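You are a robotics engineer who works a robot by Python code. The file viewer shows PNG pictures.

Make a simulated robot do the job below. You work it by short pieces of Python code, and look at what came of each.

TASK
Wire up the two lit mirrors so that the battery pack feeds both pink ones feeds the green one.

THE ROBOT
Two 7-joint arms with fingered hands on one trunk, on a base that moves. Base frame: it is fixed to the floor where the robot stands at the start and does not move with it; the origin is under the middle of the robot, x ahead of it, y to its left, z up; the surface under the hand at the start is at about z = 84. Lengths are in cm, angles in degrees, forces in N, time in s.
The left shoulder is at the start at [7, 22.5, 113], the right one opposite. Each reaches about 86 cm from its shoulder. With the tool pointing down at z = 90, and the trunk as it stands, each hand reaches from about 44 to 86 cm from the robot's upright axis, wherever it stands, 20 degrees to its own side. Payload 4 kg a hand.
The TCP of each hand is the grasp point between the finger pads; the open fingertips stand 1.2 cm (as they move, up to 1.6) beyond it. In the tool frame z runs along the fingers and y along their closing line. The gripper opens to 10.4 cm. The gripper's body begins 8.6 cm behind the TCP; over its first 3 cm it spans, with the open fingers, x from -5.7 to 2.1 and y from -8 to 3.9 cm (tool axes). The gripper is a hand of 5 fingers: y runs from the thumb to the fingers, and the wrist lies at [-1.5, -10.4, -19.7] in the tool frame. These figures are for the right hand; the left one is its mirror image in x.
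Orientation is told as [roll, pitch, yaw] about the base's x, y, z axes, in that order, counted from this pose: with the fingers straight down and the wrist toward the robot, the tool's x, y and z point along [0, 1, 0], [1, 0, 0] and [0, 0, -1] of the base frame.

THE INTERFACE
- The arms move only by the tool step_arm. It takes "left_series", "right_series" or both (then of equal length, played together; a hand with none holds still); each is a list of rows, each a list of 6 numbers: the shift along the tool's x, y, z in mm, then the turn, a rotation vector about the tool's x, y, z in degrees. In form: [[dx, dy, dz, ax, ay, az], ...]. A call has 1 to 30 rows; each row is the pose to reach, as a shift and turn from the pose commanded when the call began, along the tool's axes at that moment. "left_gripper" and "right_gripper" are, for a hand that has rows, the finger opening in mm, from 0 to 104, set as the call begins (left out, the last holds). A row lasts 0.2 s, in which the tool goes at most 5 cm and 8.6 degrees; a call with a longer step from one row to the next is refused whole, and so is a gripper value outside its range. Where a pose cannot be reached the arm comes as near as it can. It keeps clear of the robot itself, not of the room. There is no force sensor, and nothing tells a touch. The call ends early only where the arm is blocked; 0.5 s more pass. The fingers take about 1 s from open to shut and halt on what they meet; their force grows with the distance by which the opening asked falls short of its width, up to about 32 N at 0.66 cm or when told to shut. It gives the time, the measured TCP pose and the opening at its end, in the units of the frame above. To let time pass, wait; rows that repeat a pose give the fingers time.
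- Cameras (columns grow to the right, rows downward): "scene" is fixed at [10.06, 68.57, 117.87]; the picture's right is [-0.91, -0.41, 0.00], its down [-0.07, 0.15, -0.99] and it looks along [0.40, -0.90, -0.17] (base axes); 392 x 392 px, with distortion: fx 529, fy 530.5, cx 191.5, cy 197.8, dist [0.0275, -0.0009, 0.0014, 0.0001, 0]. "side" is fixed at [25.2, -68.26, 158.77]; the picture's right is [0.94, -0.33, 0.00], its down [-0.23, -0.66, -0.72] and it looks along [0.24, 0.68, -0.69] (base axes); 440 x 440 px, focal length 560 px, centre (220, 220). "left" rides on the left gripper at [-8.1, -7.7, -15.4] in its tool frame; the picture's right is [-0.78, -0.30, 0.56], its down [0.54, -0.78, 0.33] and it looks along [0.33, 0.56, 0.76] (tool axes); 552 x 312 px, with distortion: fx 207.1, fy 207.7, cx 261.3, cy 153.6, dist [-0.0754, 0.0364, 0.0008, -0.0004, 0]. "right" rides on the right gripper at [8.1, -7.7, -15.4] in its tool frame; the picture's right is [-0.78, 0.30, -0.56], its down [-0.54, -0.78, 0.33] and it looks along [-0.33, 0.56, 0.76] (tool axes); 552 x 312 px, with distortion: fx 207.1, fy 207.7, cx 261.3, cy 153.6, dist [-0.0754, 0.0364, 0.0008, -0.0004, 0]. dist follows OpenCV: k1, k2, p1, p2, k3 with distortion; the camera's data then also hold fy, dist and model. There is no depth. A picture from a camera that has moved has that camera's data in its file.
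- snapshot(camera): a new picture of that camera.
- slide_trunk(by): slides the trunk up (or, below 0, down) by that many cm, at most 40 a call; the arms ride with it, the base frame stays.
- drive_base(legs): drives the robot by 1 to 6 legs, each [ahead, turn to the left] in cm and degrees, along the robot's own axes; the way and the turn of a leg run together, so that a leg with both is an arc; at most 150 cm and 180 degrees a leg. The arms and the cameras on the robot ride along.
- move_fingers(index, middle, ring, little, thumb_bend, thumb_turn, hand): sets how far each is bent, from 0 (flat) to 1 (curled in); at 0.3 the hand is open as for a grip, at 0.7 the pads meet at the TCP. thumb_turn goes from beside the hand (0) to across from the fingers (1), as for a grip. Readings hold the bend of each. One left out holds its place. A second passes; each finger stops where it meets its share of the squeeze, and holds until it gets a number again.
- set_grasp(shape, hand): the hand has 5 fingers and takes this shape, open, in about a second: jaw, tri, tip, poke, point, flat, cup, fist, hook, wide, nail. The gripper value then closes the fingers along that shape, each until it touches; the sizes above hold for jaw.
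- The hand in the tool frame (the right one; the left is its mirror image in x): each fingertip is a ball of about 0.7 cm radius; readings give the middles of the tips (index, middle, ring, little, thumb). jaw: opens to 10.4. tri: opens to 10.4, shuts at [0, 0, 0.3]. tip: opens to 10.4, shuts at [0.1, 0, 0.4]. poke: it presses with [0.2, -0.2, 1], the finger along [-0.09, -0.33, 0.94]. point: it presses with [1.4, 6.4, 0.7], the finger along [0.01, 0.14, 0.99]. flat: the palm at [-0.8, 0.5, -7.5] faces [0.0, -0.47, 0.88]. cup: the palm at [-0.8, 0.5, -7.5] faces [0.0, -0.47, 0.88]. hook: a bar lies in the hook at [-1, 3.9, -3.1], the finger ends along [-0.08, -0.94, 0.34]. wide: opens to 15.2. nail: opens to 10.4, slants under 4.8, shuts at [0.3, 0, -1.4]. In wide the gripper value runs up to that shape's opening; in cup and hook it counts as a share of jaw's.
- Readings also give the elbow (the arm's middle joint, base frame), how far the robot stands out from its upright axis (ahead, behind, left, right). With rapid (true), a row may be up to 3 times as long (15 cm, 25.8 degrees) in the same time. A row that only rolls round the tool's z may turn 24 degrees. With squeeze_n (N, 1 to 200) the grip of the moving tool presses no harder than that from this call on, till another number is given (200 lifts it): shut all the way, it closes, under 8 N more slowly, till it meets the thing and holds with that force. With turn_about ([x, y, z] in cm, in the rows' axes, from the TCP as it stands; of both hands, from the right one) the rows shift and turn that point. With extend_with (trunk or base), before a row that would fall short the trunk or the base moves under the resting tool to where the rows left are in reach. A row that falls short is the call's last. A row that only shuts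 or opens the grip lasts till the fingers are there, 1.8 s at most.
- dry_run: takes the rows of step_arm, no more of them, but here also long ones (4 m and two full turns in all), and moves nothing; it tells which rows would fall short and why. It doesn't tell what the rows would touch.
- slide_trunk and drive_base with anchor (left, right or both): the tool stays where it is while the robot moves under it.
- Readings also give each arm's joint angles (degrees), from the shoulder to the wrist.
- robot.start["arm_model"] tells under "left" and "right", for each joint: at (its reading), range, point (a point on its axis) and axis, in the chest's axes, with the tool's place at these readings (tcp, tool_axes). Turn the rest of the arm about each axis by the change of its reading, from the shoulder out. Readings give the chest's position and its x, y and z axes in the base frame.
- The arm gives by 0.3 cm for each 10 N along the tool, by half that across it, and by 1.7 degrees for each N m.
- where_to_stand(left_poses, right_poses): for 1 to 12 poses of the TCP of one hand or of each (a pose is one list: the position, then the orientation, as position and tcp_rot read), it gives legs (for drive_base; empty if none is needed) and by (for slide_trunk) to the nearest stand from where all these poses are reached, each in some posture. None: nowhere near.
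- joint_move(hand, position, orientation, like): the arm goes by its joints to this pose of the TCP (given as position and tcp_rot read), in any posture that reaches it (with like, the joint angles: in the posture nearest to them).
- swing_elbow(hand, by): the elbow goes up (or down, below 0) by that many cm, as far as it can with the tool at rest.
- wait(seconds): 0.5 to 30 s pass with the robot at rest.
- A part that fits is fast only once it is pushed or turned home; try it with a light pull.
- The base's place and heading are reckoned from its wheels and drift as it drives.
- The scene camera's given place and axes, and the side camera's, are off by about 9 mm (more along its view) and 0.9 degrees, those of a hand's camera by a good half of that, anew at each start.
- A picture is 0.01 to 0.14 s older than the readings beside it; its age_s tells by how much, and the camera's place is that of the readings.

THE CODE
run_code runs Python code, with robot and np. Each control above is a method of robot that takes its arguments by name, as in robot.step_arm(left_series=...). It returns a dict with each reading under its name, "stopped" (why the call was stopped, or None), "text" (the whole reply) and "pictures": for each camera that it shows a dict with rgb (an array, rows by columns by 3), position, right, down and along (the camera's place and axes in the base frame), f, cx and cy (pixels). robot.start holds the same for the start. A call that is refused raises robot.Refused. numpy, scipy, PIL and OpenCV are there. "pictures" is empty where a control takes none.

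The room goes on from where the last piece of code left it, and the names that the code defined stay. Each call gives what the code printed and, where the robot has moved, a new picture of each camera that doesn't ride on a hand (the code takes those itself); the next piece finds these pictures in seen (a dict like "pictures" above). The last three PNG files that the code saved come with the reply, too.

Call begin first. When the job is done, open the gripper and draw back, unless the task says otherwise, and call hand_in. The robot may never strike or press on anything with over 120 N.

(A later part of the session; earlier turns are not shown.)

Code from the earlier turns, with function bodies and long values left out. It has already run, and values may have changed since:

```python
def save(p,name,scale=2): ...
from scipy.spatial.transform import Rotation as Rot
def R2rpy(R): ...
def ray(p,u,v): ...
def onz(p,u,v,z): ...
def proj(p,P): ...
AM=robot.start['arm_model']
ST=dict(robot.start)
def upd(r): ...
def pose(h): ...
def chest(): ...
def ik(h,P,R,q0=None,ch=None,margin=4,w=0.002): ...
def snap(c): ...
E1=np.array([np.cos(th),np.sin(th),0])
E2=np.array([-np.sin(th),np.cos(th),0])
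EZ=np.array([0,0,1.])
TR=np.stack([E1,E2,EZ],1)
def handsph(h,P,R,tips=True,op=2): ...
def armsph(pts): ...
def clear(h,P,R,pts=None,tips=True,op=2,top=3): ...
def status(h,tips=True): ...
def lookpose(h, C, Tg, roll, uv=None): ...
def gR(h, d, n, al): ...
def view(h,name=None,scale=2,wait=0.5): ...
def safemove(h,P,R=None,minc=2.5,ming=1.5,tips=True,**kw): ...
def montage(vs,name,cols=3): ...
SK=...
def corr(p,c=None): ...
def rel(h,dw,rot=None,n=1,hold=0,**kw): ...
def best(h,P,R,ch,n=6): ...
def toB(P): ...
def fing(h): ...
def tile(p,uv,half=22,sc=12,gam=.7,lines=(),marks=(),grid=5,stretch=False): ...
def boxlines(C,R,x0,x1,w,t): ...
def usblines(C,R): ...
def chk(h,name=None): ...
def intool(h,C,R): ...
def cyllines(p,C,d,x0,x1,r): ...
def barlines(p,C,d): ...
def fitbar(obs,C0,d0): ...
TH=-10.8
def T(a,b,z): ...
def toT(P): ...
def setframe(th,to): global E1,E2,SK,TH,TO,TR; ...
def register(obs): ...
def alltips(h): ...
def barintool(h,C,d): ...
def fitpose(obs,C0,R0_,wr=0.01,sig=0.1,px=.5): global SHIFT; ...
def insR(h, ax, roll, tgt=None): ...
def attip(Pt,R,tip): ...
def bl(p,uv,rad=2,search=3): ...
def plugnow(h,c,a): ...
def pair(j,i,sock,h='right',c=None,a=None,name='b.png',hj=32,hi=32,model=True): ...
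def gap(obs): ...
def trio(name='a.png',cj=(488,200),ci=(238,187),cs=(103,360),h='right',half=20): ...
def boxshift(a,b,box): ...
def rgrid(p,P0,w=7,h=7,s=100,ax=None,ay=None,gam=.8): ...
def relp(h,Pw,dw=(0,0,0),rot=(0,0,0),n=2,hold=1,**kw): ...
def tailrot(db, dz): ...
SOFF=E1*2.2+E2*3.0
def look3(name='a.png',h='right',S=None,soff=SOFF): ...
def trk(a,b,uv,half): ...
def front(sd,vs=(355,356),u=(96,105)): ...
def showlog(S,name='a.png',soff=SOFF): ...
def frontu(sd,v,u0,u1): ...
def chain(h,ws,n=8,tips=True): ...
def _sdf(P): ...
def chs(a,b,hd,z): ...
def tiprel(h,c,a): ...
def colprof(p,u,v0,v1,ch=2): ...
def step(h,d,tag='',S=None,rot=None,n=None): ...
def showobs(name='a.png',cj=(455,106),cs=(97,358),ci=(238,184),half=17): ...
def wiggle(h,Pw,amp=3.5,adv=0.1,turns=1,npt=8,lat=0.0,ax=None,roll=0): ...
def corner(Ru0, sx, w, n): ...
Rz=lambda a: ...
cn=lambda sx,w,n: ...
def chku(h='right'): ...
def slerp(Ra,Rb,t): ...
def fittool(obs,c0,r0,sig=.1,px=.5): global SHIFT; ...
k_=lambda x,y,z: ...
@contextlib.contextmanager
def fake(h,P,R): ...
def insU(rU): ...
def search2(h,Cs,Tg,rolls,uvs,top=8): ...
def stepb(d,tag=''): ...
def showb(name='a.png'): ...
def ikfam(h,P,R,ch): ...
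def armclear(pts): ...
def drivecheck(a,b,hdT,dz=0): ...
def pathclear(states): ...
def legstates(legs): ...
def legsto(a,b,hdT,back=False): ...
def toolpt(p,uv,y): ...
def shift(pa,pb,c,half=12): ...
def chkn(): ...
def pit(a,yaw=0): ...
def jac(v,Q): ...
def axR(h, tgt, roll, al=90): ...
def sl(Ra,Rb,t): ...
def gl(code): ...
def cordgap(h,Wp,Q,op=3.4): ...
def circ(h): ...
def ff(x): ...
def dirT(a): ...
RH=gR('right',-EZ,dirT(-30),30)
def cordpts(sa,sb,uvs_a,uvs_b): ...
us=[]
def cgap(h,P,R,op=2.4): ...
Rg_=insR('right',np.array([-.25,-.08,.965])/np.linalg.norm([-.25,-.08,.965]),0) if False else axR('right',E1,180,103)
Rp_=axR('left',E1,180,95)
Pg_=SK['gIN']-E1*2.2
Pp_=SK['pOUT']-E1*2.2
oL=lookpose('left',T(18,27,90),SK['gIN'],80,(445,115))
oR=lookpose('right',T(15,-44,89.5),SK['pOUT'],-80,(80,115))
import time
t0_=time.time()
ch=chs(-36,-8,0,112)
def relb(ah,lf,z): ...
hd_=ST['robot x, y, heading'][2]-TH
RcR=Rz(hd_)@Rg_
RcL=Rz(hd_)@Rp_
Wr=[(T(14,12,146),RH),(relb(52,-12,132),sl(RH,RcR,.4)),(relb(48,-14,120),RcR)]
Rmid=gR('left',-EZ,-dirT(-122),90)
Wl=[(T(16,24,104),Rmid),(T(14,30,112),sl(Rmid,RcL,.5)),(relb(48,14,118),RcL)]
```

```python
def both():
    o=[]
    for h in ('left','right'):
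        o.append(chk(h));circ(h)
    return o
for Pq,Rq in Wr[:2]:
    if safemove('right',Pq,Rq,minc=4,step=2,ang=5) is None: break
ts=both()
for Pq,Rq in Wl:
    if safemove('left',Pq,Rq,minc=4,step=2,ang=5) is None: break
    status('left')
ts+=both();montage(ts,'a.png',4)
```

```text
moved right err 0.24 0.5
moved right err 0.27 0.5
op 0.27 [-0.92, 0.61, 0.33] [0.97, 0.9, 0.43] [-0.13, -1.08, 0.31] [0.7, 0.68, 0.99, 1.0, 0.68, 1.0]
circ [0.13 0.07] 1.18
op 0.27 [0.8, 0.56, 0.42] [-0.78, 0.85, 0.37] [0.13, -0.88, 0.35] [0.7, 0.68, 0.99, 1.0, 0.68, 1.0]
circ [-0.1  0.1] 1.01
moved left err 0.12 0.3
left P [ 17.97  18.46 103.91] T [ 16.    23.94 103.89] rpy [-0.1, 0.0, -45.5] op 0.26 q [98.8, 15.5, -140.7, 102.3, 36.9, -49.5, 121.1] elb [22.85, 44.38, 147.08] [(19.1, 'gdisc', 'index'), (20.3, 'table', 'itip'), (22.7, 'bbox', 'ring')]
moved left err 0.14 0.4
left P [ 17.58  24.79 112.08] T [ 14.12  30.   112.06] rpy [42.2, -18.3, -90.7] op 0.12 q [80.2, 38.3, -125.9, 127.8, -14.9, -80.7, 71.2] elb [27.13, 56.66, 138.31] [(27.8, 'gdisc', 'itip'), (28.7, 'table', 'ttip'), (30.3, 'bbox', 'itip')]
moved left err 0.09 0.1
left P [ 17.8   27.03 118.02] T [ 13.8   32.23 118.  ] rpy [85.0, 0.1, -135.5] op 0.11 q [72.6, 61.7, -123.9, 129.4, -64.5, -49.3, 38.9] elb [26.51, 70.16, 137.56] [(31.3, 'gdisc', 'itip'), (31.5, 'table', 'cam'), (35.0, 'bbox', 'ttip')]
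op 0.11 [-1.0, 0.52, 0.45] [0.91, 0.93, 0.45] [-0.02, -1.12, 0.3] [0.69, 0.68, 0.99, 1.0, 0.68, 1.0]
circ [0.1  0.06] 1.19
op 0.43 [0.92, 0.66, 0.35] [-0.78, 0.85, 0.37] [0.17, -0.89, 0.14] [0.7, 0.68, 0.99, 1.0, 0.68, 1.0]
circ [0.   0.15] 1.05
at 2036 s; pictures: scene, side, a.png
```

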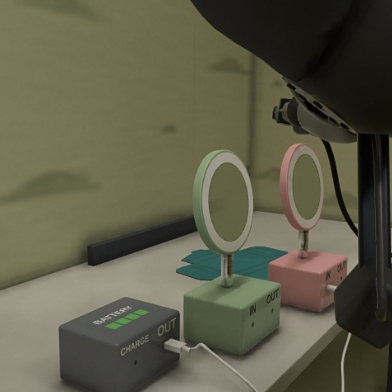

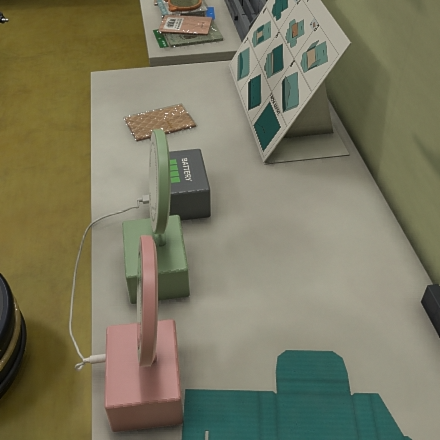

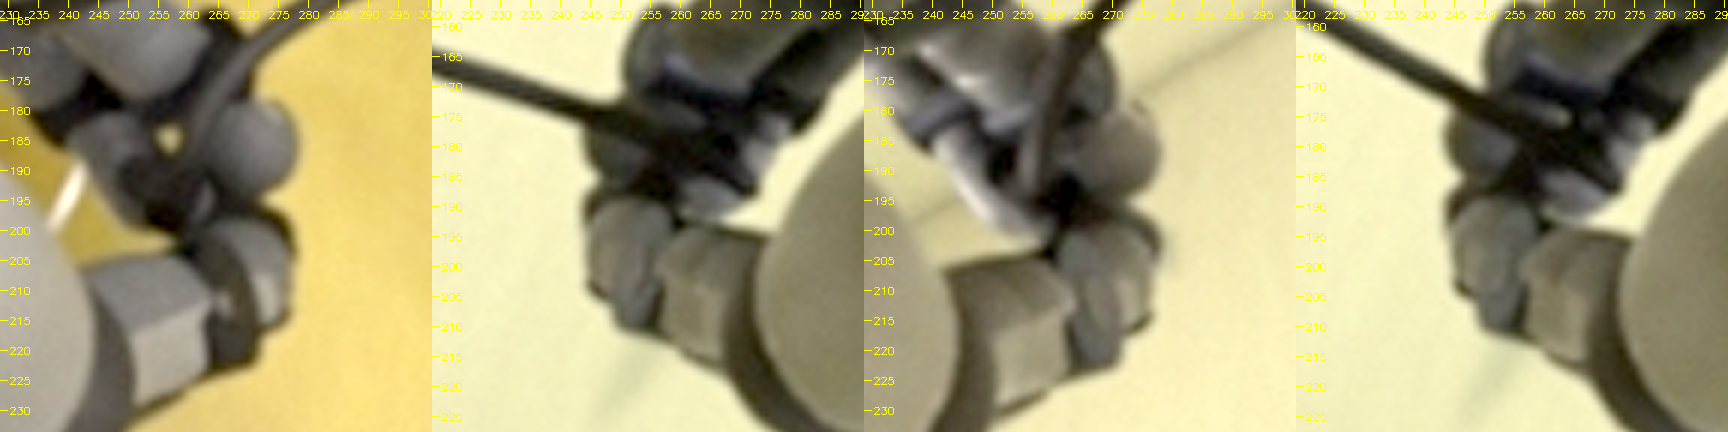

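```python
safemove('right',*Wr[2],minc=4,step=2,ang=5)
legs=legsto(-36,-8,0);print(legs,pathclear(legstates(legs)))
pl=view('left','a.png',wait=0);pr=view('right','b.png',wait=0)
```

```text
moved right err 0.21 0.4
[[0, -60.134930272747816], [53.48145552155555, 0], [0, 91.78628569596586]] (18.1, 'rwall', 'r:elbow', array([-36.,  -8.]), -16)
at 2038 s; pictures: scene, side, a.png, b.png
```

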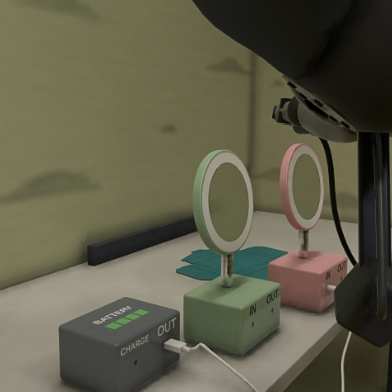

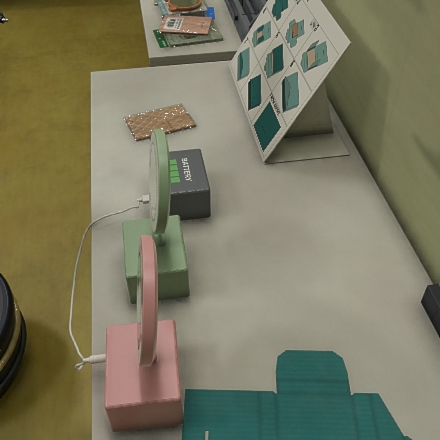

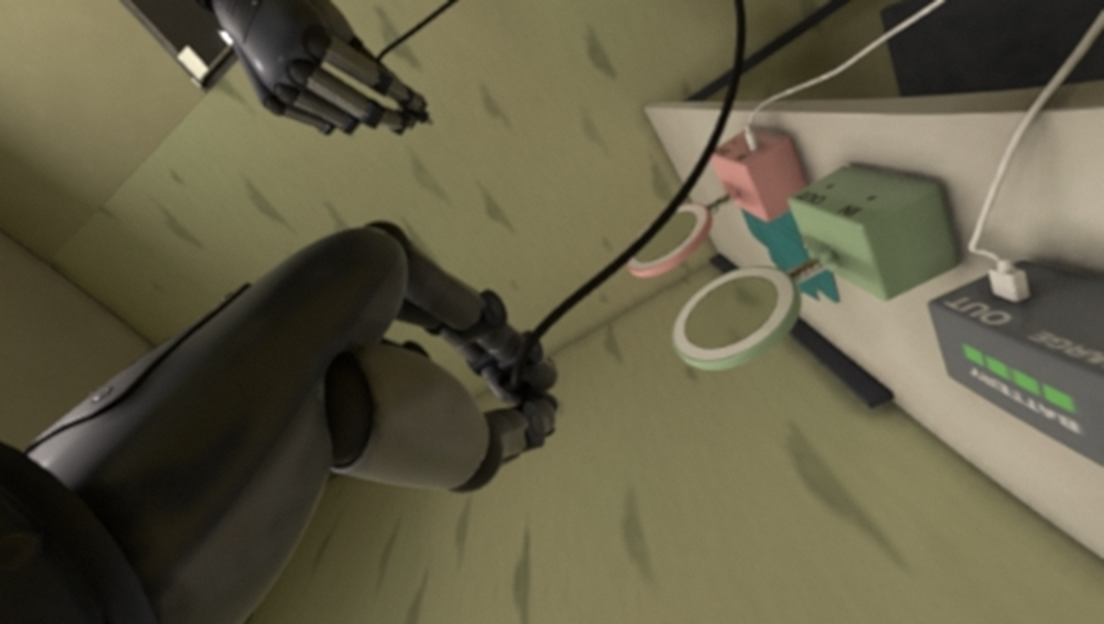

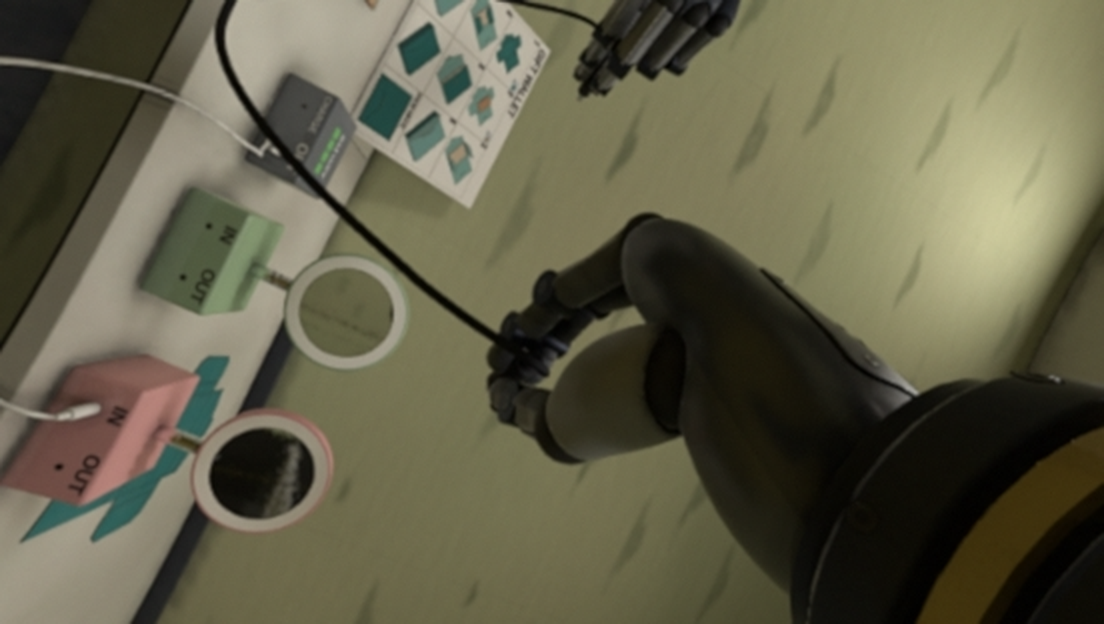

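```python
r=upd(robot.drive_base(legs=legs));print(r['stopped']);upd(robot.wait(seconds=.5))
print(ST['robot x, y, heading'],toT([*ST['robot x, y, heading'][:2],0]))
ts=both();pl=view('left',wait=0);pr=view('right',wait=0)
def sockt(p,keys=('gIN','gOUT','pIN','pOUT'),half=18,sc=10): return [tile(p,proj(corr(p),SK[k])[0],half=half,sc=sc,marks=[SK[k]],stretch=True) for k in keys]
montage(sockt(pl)+sockt(pr),'a.png',4);save(pl,'b.png',2);save(pr,'c.png',2)
```

```text
None
[-39.78, -0.96, -12.5] [-35.48  -8.65  -0.02]
op 0.02 [-1.0, 0.52, 0.45] [0.91, 0.93, 0.45] [-0.02, -1.12, 0.3] [0.69, 0.68, 0.99, 1.0, 0.69, 1.0]
circ [0.1  0.06] 1.19
op 0.35 [0.92, 0.66, 0.35] [-0.78, 0.85, 0.37] [0.01, -0.94, 0.21] [0.7, 0.68, 0.99, 1.0, 0.68, 1.0]
circ [-0.    0.12] 1.06
at 2048 s; pictures: scene, side, a.png, b.png, c.png
```

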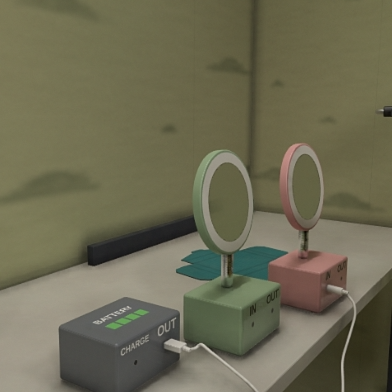

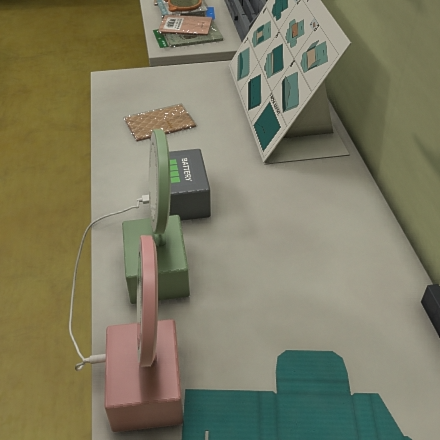

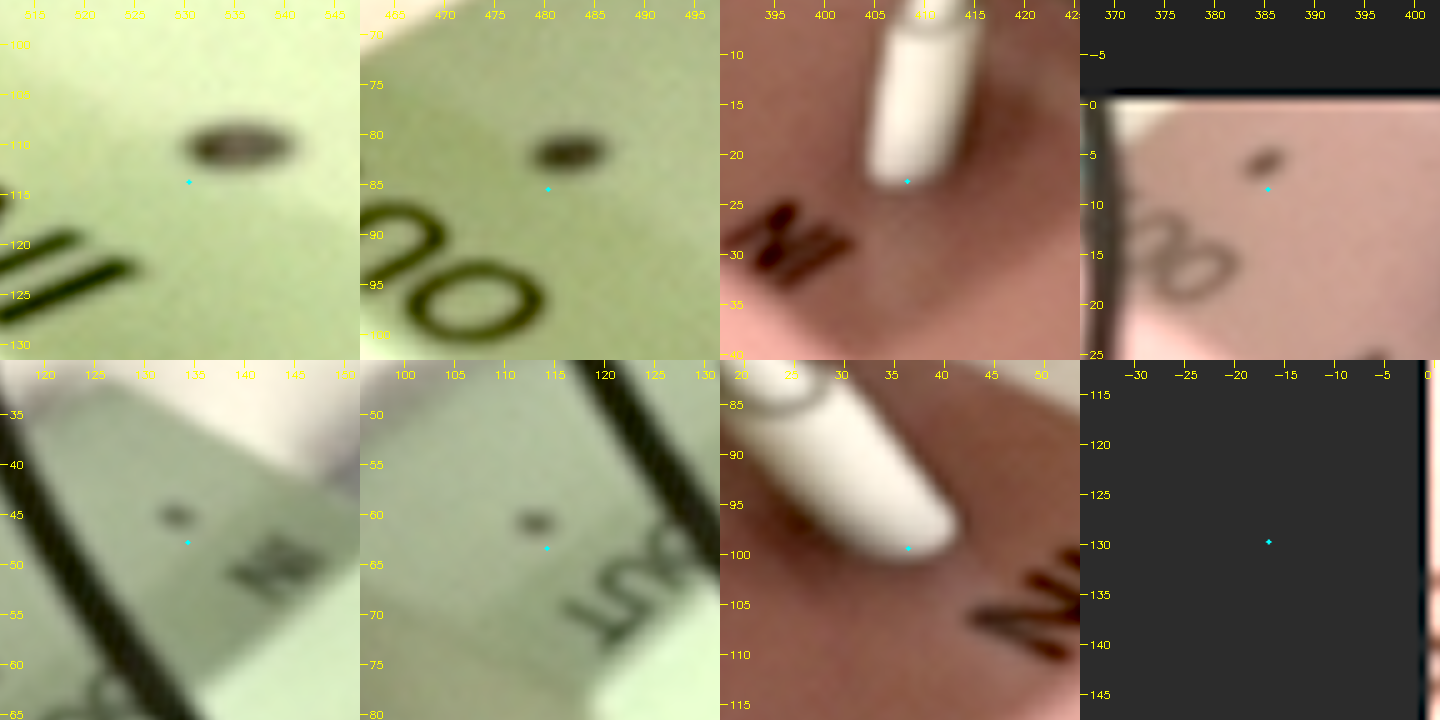

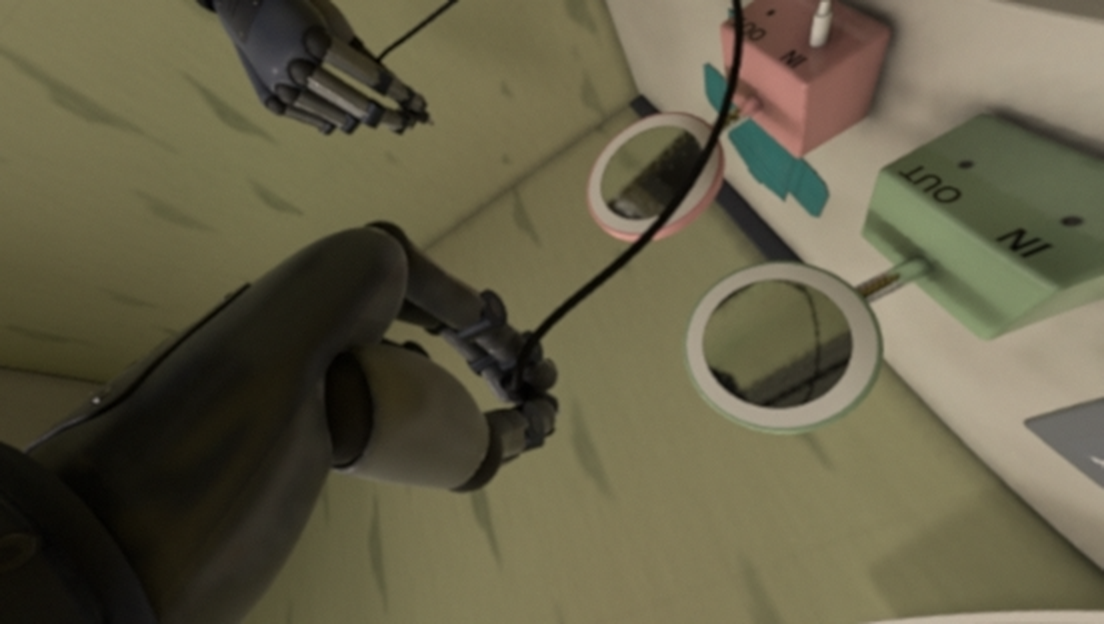

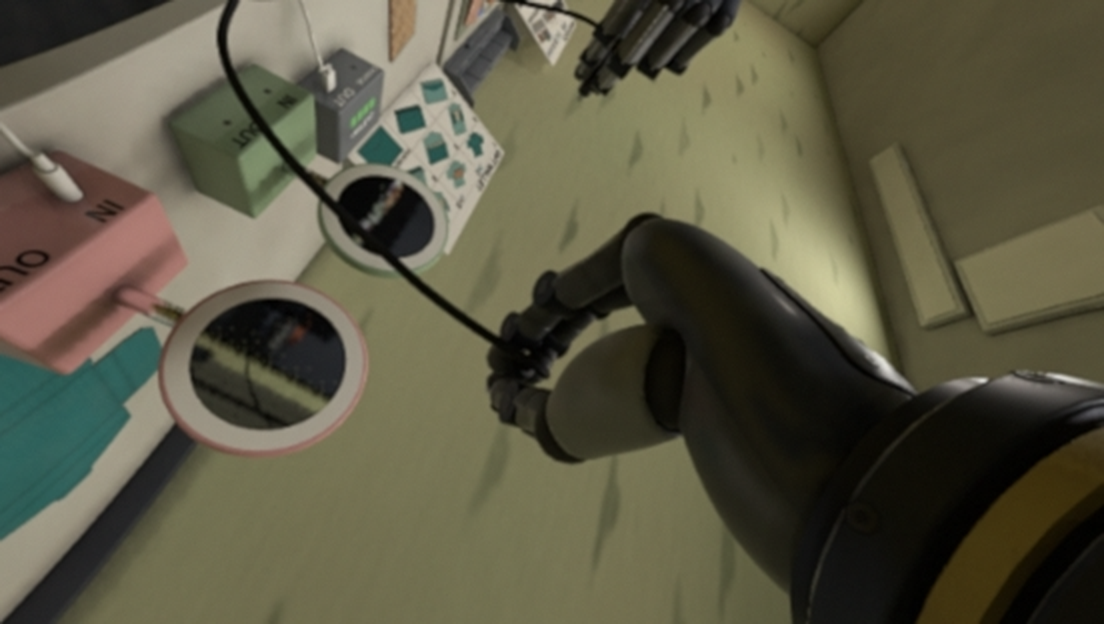

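```python
register([(pl,'gIN',(535.4,110.1)),(pl,'gOUT',(482.6,81.8)),(pl,'pOUT',(385,5.7)),(pr,'gIN',(133.2,45.2)),(pr,'gOUT',(113,60.8))])
print(ST['chest position'])
upd(robot.slide_trunk(by=-20));upd(robot.slide_trunk(by=float(113-ST['chest position'][2])));print(ST['chest position']);status('left');status('right')
oL=lookpose('left',T(18,27,90),SK['gIN'],80,(445,115))
Rg_=axR('right',E1,180,103)
print(R2rpy(oL[1]),(TR.T@oL[1]).round(2),toT(oL[0]))
chain('left',[(T(14,18,98),sl(pose('left')[1],oL[1],.5)),(oL[0]-E1*8,oL[1]),oL])
with fake('left',*oL): chain('right',[(SK['gIN']-E1*12+EZ*3,Rg_),(SK['gIN']-E1*2.2,Rg_)])
```

```text
reg [-13.28  -3.96  -1.12  -0.08] res 0.56
[-39.96, -1.1, 143.79]
[-40.04, -0.99, 113.03]
left P [ 9.66  2.64 87.45] T [12.39  6.79 87.53] rpy [85.2, 0.0, -102.7] op 0.02 q [72.5, 62.0, -123.7, 129.6, -64.5, -49.0, 38.8] elb [-6.6, 44.01, 107.03] [(11.6, 'table', 'itip'), (17.8, 'gbox', 'itip'), (22.5, 'gstem', 'itip')]
right P [  3.53 -24.6   89.36] T [ 12.69 -21.13  89.44] rpy [-77.1, -0.2, 77.3] op 0.28 q [21.2, 62.9, -56.8, 135.2, -23.9, -27.7, -5.6] elb [-37.41, -54.05, 98.1] [(12.0, 'table', 'ttip'), (14.4, 'pbox', 'ttip'), (18.8, 'pstem', 'itip')]
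[  85.25  -43.1  -130.13] [[ 0.38 -0.33  0.86]
 [ 0.57 -0.65 -0.5 ]
 [ 0.73  0.68 -0.06]] [ 32.    18.89 100.32]
  left [14. 18. 98.] [  82.  -22. -115.] 25 err 0.0 (11.8, 'table', 'ttip') og 20.8 [  91.   88. -122.  121. -131.  -36.  133.] [-27.  47. 112.]
  left [ 24.  19. 100.] [  85.  -43. -130.] 25 err 0.0 (12.3, 'table', 'wrist') og 33.0 [  89.   67. -121.   89. -128.  -64.  163.] [-15.  44. 112.]
  left [ 32.  19. 100.] [  85.  -43. -130.] 0 err 0.0 (6.3, 'table', 'cam') og 37.2 [  87.   53. -119.   68. -126.  -68.  171.] [ -8.  40. 111.]
fake 0.002869970660175135 [  98.   47. -143.   68. -110.  -77.  166.]
  right [19.  6. 91.] [-77.   0.  77.] 1 err 0.0 (7.8, 'table', 'itip') og 13.7 [ 43.  11. -72. 106. -16. -51. -23.] [ -5. -34.  89.]
  right [29.  6. 88.] [-77.   0.  77.] 0 err 0.0 (1.0, 'gbox', 'itip') og 11.5 [ 48.   8. -70.  85. -13. -34. -21.] [ -3. -32.  92.]
at 2053 s; pictures: scene, side
```

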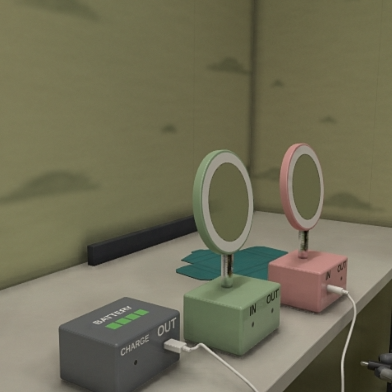

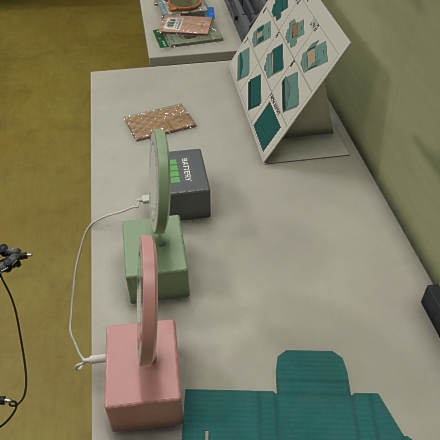

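```python
def raygap(A_,B_,Cs,r):
    u=B_-A_;L=np.linalg.norm(u);u/=L;t=np.clip((Cs-A_)@u,0,L);return (np.linalg.norm(Cs-A_-t[:,None]*u,axis=1)-r).min()
def obsearch(h,S,Po,Ro,els,azs,dists,uvs,rolls,amax=19,extra=None,top=8):
    o='right' if h=='left' else 'left';sg=1 if h=='left' else -1;out=[]
    Co,ro,_=handsph(o,Po,Ro,False,1);q,e,pts=ik(o,Po,Ro);a_,b_,_=armsph(pts);Co2=np.vstack([Co,a_]);ro2=np.r_[ro,b_]
    rg=np.array(AM[h]['range'])
    for el in els:
     for az in azs:
      for ds in dists:
        Cc=S+ds*(np.cos(np.radians(el))*(-E1*np.cos(np.radians(az))+sg*E2*np.sin(np.radians(az)))+EZ*np.sin(np.radians(el)))
        los=raygap(Cc,S-E1*1.0,Co,ro)
        if los<.8: continue
        for uv in uvs:
         for roll in rolls:
            P_,R_=lookpose(h,Cc,S,roll,uv)
            if toT(P_)[0]>amax: continue
            c=clear(h,P_,R_,None,True,1)[0]
            if c[0]<3: continue
            Cs,r,_=handsph(h,P_,R_,True,1);g=(np.linalg.norm(Cs[:,None]-Co2[None],axis=2)-r[:,None]-ro2[None]).min()
            if g<3: continue
            sr=raygap(extra,S,Cs,r) if extra is not None else 9
            out.append((ds,el,az,uv,roll,P_,R_,round(g,1),round(sr,1),round(los,1),c))
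    res=[]
    for o_ in out:
        b=best(h,o_[5],o_[6],chest(),n=2) if o_[8]>.5 else None
        if b and b[0]>15: res.append(o_+(b,))
    res.sort(key=lambda x:(x[0],-x[1]))
    print(len(out),len(res))
    for i,x in enumerate(res[:top]): print(i,x[:5],toT(x[5]).round(0),np.round(R2rpy(x[6])),x[7:])
    return res
SCN=T(*toT(seen['scene']['position']))+TR@np.array([-1.5,0,.7])
Sg=SK['gIN']
res=obsearch('left',Sg,Sg-E1*3.2,Rg_,(50,60,70),(0,20,40),(20,24,28),[(450,70),(470,140),(450,220),(380,60)],range(-180,180,30),extra=SCN,top=14)
```

```text
106 32
0 (20, 60, 20, (450, 70), -60) [16. 11. 87.] [-6. 27. 53.] (np.float64(3.6), np.float64(5.9), np.float64(1.6), (7.4, 'table', 'index'), (16, [70, 46, -71, 108, 67, -99, 125], [-6.0, 37.0, 106.0]))
1 (20, 60, 40, (450, 70), -60) [19. 16. 87.] [-6. 27. 33.] (np.float64(6.5), np.float64(0.8), np.float64(1.9), (4.5, 'table', 'index'), (25, [73, 51, -73, 99, 70, -90, 94], [-7.0, 39.0, 107.0]))
2 (20, 60, 40, (470, 140), -90) [17. 12. 87.] [-6. 29. 65.] (np.float64(3.3), np.float64(5.0), np.float64(1.9), (6.8, 'table', 'itip'), (16, [70, 46, -71, 105, 69, -99, 135], [-6.0, 37.0, 106.0]))
3 (20, 60, 40, (380, 60), -60) [18. 12. 87.] [-17.  37.  25.] (np.float64(3.2), np.float64(2.1), np.float64(1.9), (3.6, 'table', 'index'), (35, [71, 51, -73, 98, 79, -80, 93], [-8.0, 39.0, 106.0]))
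4 (20, 50, 40, (450, 70), -90) [15.  9. 86.] [-16.  45.  52.] (np.float64(3.6), np.float64(7.2), np.float64(0.9), (6.8, 'table', 'index'), (36, [66, 54, -71, 108, 77, -79, 126], [-9.0, 40.0, 105.0]))
5 (20, 50, 40, (470, 140), -90) [17. 12. 85.] [-17.  34.  60.] (np.float64(3.6), np.float64(6.4), np.float64(0.9), (5.5, 'table', 'index'), (27, [61, 51, -66, 110, 62, -88, 136], [-9.0, 39.0, 103.0]))
6 (24, 70, 20, (380, 60), -30) [18. 14. 93.] [-1. 28. 27.] (np.float64(5.3), np.float64(2.2), np.float64(2.8), (9.2, 'gdisc', 'cam'), (16, [82, 46, -74, 97, 76, -99, 87], [-5.0, 37.0, 110.0]))
7 (24, 70, 40, (380, 60), -60) [17. 13. 93.] [-4. 38. 33.] (np.float64(4.7), np.float64(3.1), np.float64(2.8), (8.0, 'gdisc', 'cam'), (19, [81, 48, -74, 94, 86, -96, 94], [-5.0, 38.0, 110.0]))
8 (24, 60, 20, (380, 60), -30) [17. 14. 90.] [-10.  23.  23.] (np.float64(5.5), np.float64(2.6), np.float64(1.6), (7.7, 'table', 'itip'), (26, [74, 53, -71, 107, 69, -89, 91], [-8.0, 40.0, 108.0]))
9 (24, 60, 40, (450, 70), -90) [14. 11. 92.] [-3. 42. 61.] (np.float64(4.0), np.float64(7.2), np.float64(1.8), (11.1, 'gdisc', 'cam'), (22, [79, 53, -75, 107, 87, -93, 129], [-7.0, 40.0, 109.0]))
10 (24, 60, 40, (450, 70), -60) [17. 18. 91.] [-6. 27. 33.] (np.float64(8.2), np.float64(1.0), np.float64(1.8), (8.3, 'table', 'itip'), (22, [76, 54, -72, 103, 73, -93, 94], [-9.0, 40.0, 109.0]))
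11 (24, 60, 40, (380, 60), -60) [17. 13. 90.] [-17.  37.  25.] (np.float64(5.0), np.float64(2.3), np.float64(1.8), (7.3, 'table', 'index'), (32, [74, 55, -72, 102, 82, -83, 93], [-9.0, 41.0, 108.0]))
12 (24, 50, 0, (380, 60), 0) [18. 15. 90.] [-5.  4. 19.] (np.float64(5.8), np.float64(3.1), np.float64(1.3), (7.1, 'table', 'itip'), (19, [69, 51, -71, 117, 46, -96, 92], [-8.0, 39.0, 106.0]))
13 (24, 50, 40, (450, 70), -90) [13. 11. 89.] [-16.  45.  52.] (np.float64(4.8), np.float64(7.8), np.float64(0.9), (9.8, 'table', 'index'), (31, [70, 59, -72, 113, 81, -80, 127], [-11.0, 42.0, 107.0]))
at 2053 s; pictures: none, as the robot has not moved
```

```python
oT=res[11][5:7]
Pl_,Rl_=pose('left');print(np.degrees(Rot.from_matrix(Rl_.T@oT[1]).magnitude()))
Rdn=gR('left',-EZ,-dirT(-90),85)
Wl=[(T(14,14,92),sl(Rl_,Rdn,.5)),(T(15,17,93),Rdn),(oT[0]+EZ*2+E2*3,oT[1])]
chain('left',Wl)
with fake('left',*Wl[-1]): chain('right',[(T(20,-6,91),Rg_),(Sg-E1*6+EZ*.5,Rg_)])
```

```text
175.20523695417032
  left [14. 14. 92.] [ 45. -17. -58.] 57 err 0.0 (11.3, 'table', 'itip') og 20.0 [  84.   66. -109.  141.   -3.  -67.   49.] [-14.  44. 111.]
  left [15. 17. 93.] [  5.   0. -13.] 57 err 0.0 (11.0, 'table', 'itip') og 23.5 [ 93.  63. -94. 125.  55. -75.  65.] [-12.  43. 114.]
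  left [17. 16. 92.] [-17.  37.  25.] 61 err 0.0 (9.0, 'table', 'itip') og 26.4 [ 89.  60. -88. 101.  90. -78.  89.] [-10.  42. 113.]
fake 0.0014730708248232016 [ 82.  59. -79. 101.  88. -82.  89.]
  right [20. -6. 91.] [-77.   0.  77.] 1 err 0.0 (7.4, 'table', 'itip') og 16.8 [ 42.  31. -69. 119. -11. -44. -21.] [ -8. -46.  92.]
  right [25.  6. 89.] [-77.   0.  77.] 0 err 0.0 (3.7, 'table', 'itip') og 6.8 [ 46.  10. -71.  93. -15. -40. -20.] [ -3. -34.  91.]
at 2053 s; pictures: none, as the robot has not moved
```

```python
ok=True
for Pq,Rq in Wl:
    if safemove('left',Pq,Rq,minc=4,step=2,ang=6) is None: ok=False;break
status('left')
if ok:
  for Pq,Rq in [(T(19,-6,91),Rg_),(Sg-E1*6.5+EZ*.6,Rg_)]:
    if safemove('right',Pq,Rq,minc=3,step=2,ang=6) is None: break
status('right')
pl=view('left','b.png');pr=view('right','c.png',wait=0);fing('left');fing('right')
```

```text
moved left err 0.12 0.3
moved left err 0.15 0.4
moved left err 0.15 0.2
left P [16.29 11.08 92.45] T [16.91 16.53 92.53] rpy [-17.1, 36.4, 25.4] op 0.01 q [84.6, 59.9, -83.4, 101.2, 88.5, -78.7, 89.2] elb [-4.37, 42.31, 112.07] [(9.2, 'table', 'index'), (12.5, 'gdisc', 'cam'), (14.6, 'gbox', 'index')]
moved right err 0.25 0.2
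moved right err 0.16 0.2
right P [21.61 -1.46 88.51] T [24.97  5.55 88.59] rpy [-77.1, -0.1, 76.6] op 0.28 q [44.2, 9.6, -70.3, 94.1, -16.2, -40.5, -20.7] elb [-15.84, -33.07, 90.59] [(3.7, 'table', 'ttip'), (5.2, 'gbox', 'itip'), (9.9, 'gstem', 'ttip')]
op 0.01 [-1.0, 0.52, 0.45] [0.91, 0.93, 0.45] [-0.02, -1.12, 0.3] [0.69, 0.68, 0.99, 1.0, 0.69, 1.0]
op 0.28 [0.92, 0.66, 0.35] [-0.78, 0.85, 0.37] [0.05, -0.9, 0.33] [0.7, 0.68, 0.99, 1.0, 0.69, 1.0]
at 2066 s; pictures: scene, side, b.png, c.png
```

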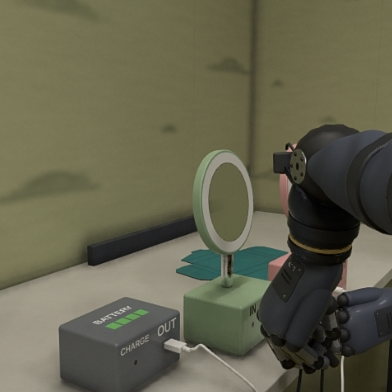

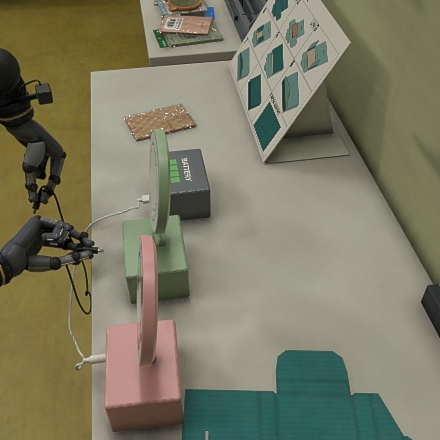

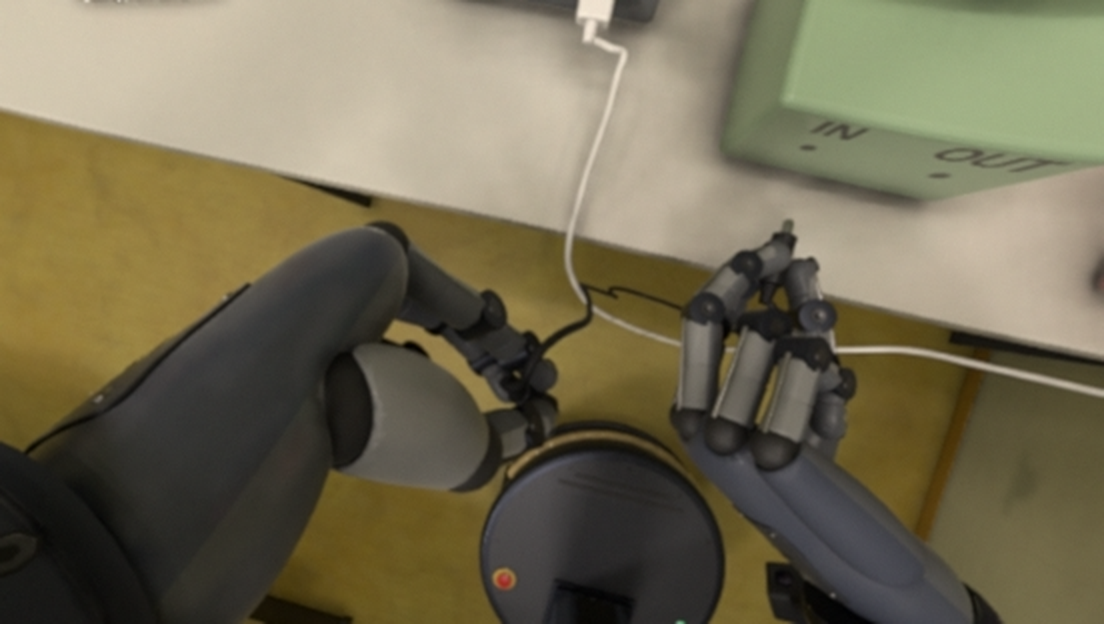

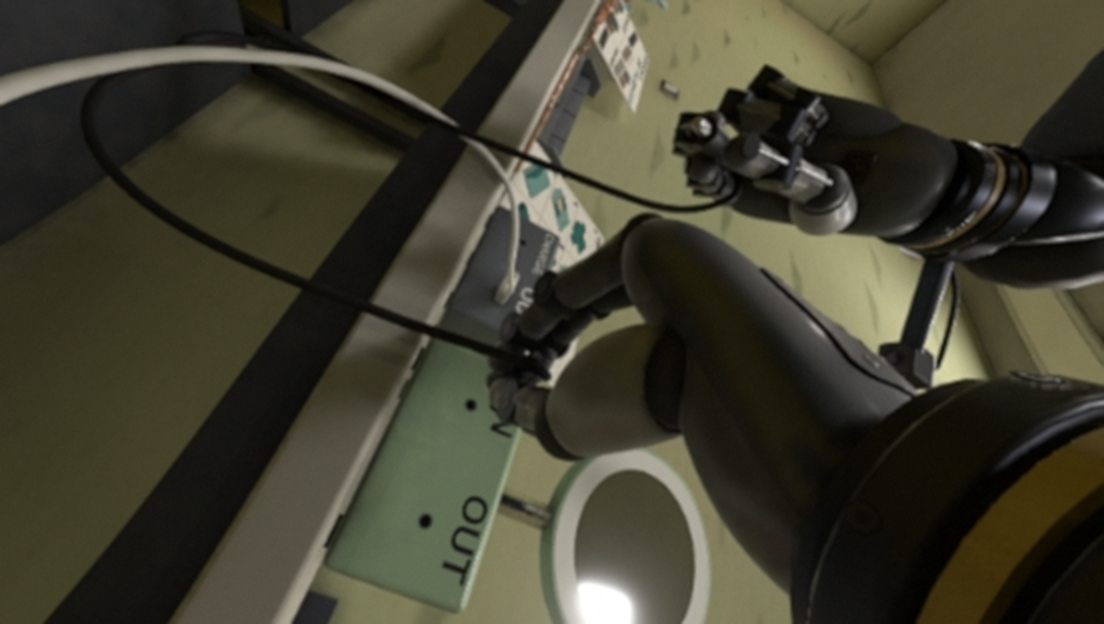

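```python
pl0=pl
safemove('left',oT[0]-E1*1.0,oT[1],minc=3,step=1.5)
pl=view('left');sc_=snap('scene');sd_=snap('side');status('left')
P_,R_=pose('right');tip0=P_+R_@np.array([-.5,-.1,2.5])
montage([tile(pl0,proj(corr(pl0),tip0)[0]+[0,5],half=27,sc=12),tile(pl,proj(corr(pl),tip0)[0]+[0,5],half=27,sc=12),tile(sc_,(278,335),half=36,sc=9),tile(sd_,(95,248),half=18,sc=18)],'a.png',2)
```

```text
moved left err 0.29 0.4
left P [14.8   8.2  90.18] T [16.12 13.39 90.26] rpy [-17.1, 36.4, 25.8] op 0.01 q [82.5, 57.6, -84.2, 104.6, 85.2, -76.8, 95.4] elb [-3.62, 41.35, 111.25] [(7.7, 'table', 'index'), (11.9, 'gdisc', 'cam'), (13.1, 'gbox', 'index')]
at 2067 s; pictures: scene, side, a.png
```

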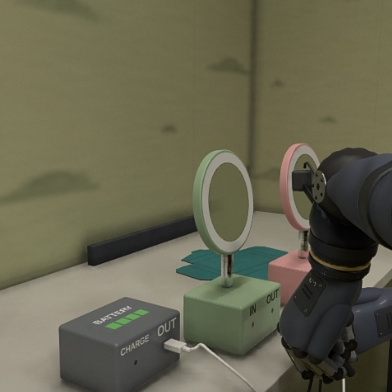

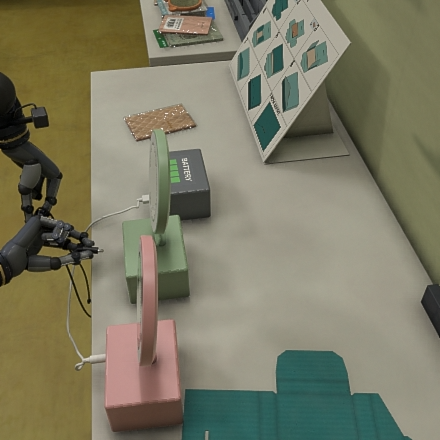

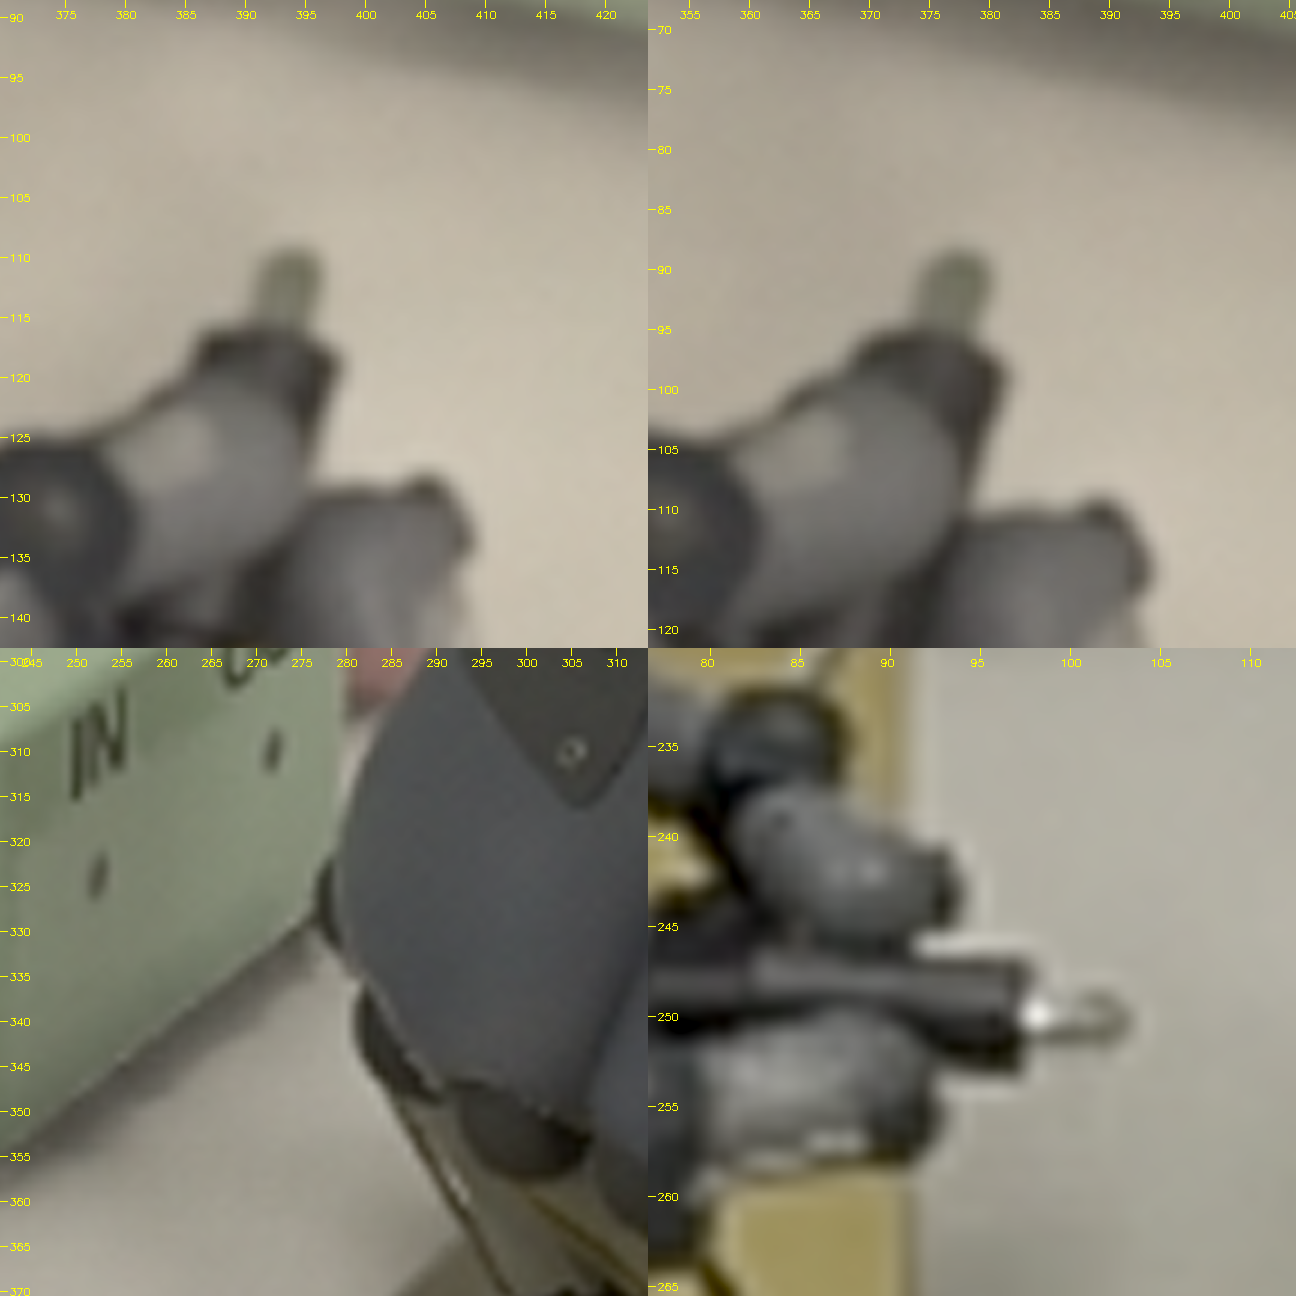

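```python
rel('right',E1*2.3-EZ*.4,n=4,hold=1)
def shots(h='right'):
    o='left' if h=='right' else 'right'
    a=view(o);b=view(h,wait=0);return a,b,snap('scene'),snap('side')
def plane_for(p,S):
    w=S-np.array(p['position']);ay=np.cross(E1,w);ay/=np.linalg.norm(ay);return ay*(1 if ay@(-E2-EZ)>0 else -1)
L1=shots()
def cam_off(p,S,uv):
    o,w=ray(p,*uv);return o+w*((S-o)@w)-S
OSC=cam_off(L1[2],Sg,(252.3,324.0));print(OSC,SOFF)
def show3(L,S,name='a.png',osc=None,osd=None,w=6,h=4,s=100):
    osc=OSC if osc is None else osc;osd=SOFF if osd is None else osd
    montage([rgrid(L[0],S-E1*2,w,h,s,ax=E1,ay=plane_for(L[0],S)),rgrid(L[2],S+osc-E1*2,w,h,s,ax=E1,ay=-EZ),rgrid(L[3],S+osd-E1*2,w,h,s)],name,3)
show3(L1,Sg);print(plane_for(L1[0],Sg)@TR)
montage([tile(L1[0],proj(corr(L1[0]),Sg-E1*1.5)[0],half=24,sc=13,marks=[Sg]),tile(L1[2],(265,327),half=24,sc=13),tile(L1[1],(245,197),half=24,sc=13,marks=[Sg])],'b.png',3)
```

```text
[ 3.86  1.54 -0.78] [2.81 2.44 0.  ]
[ 0.   -0.94  0.34]
at 2069 s; pictures: scene, side, a.png, b.png
```

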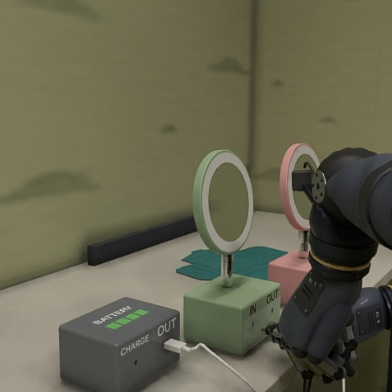

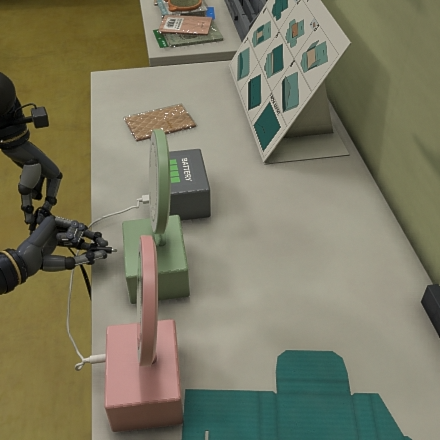

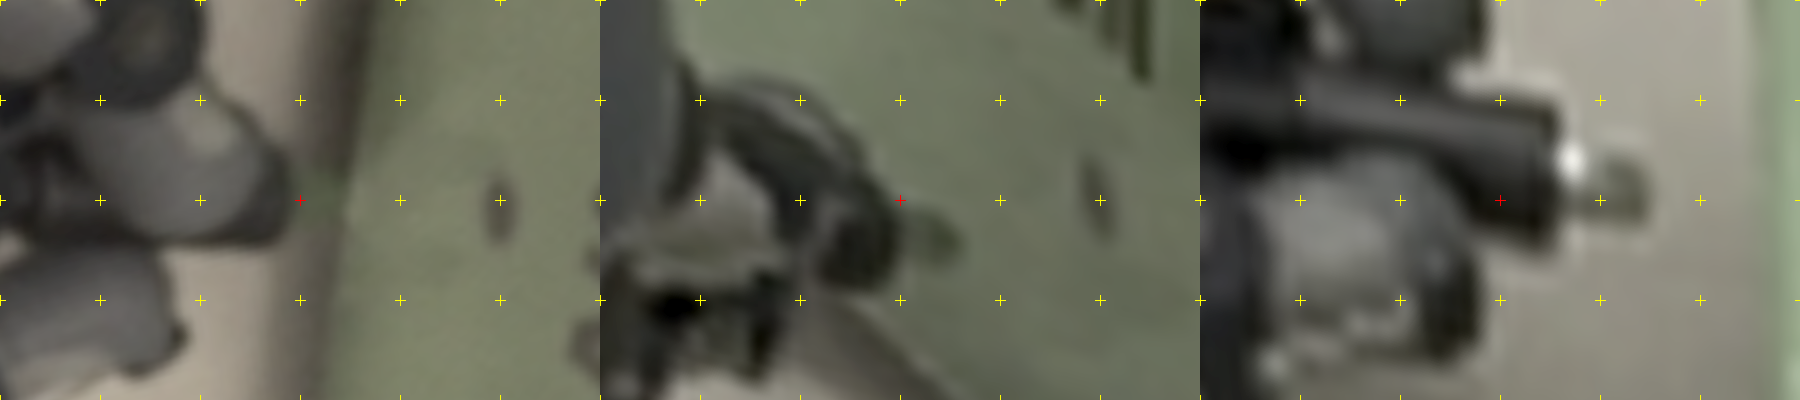

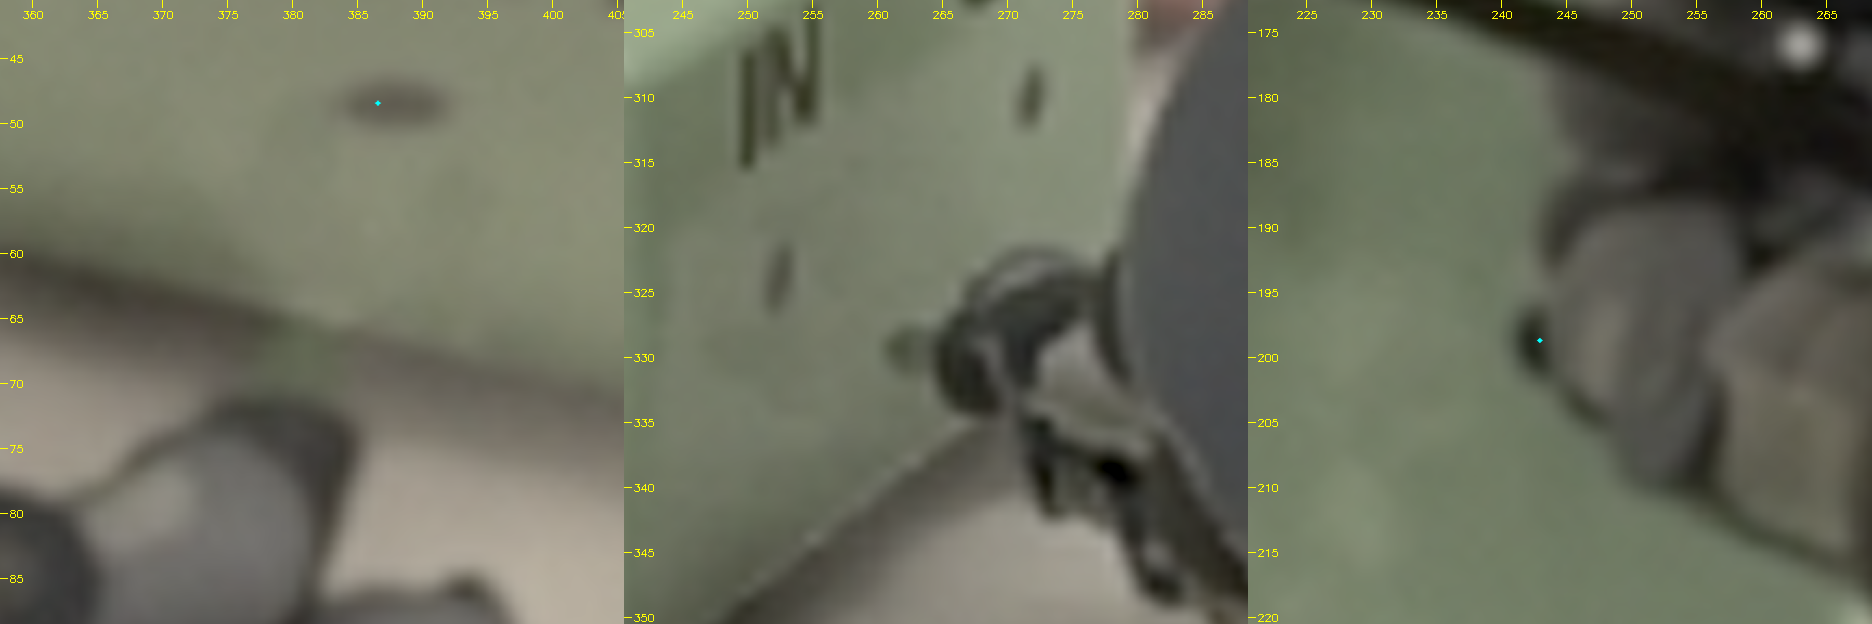

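```python
tipw=Sg+TR@np.array([-1.47,.04,-.41]);P_,R_=pose('right');print(R_.T@(tipw-P_))
relp('right',tipw,dw=TR@np.array([.5,-.04,.41]),rot=tailrot(-2.5,-7),n=5)
L2=shots();status('right');fing('right')
show3(L2,Sg)
montage([tile(L2[0],proj(corr(L2[0]),Sg-E1*1.2)[0],half=20,sc=15),tile(L2[2],(260,325),half=20,sc=15),tile(L2[3],(110,250),half=20,sc=15)],'b.png',3)
```

```text
[-0.13  0.06  2.79]
right P [24.3  -2.11 88.26] T [27.73  5.54 88.34] rpy [-84.2, 0.3, 79.2] op 0.28 q [42.7, 9.1, -68.0, 87.3, -25.2, -29.3, -19.3] elb [-16.67, -32.77, 89.78] [(2.4, 'gbox', 'ttip'), (3.1, 'table', 'index'), (7.3, 'gstem', 'ttip')]
op 0.28 [0.92, 0.66, 0.35] [-0.78, 0.85, 0.37] [0.05, -0.9, 0.33] [0.7, 0.68, 0.99, 1.0, 0.69, 1.0]
at 2071 s; pictures: scene, side, a.png, b.png
```

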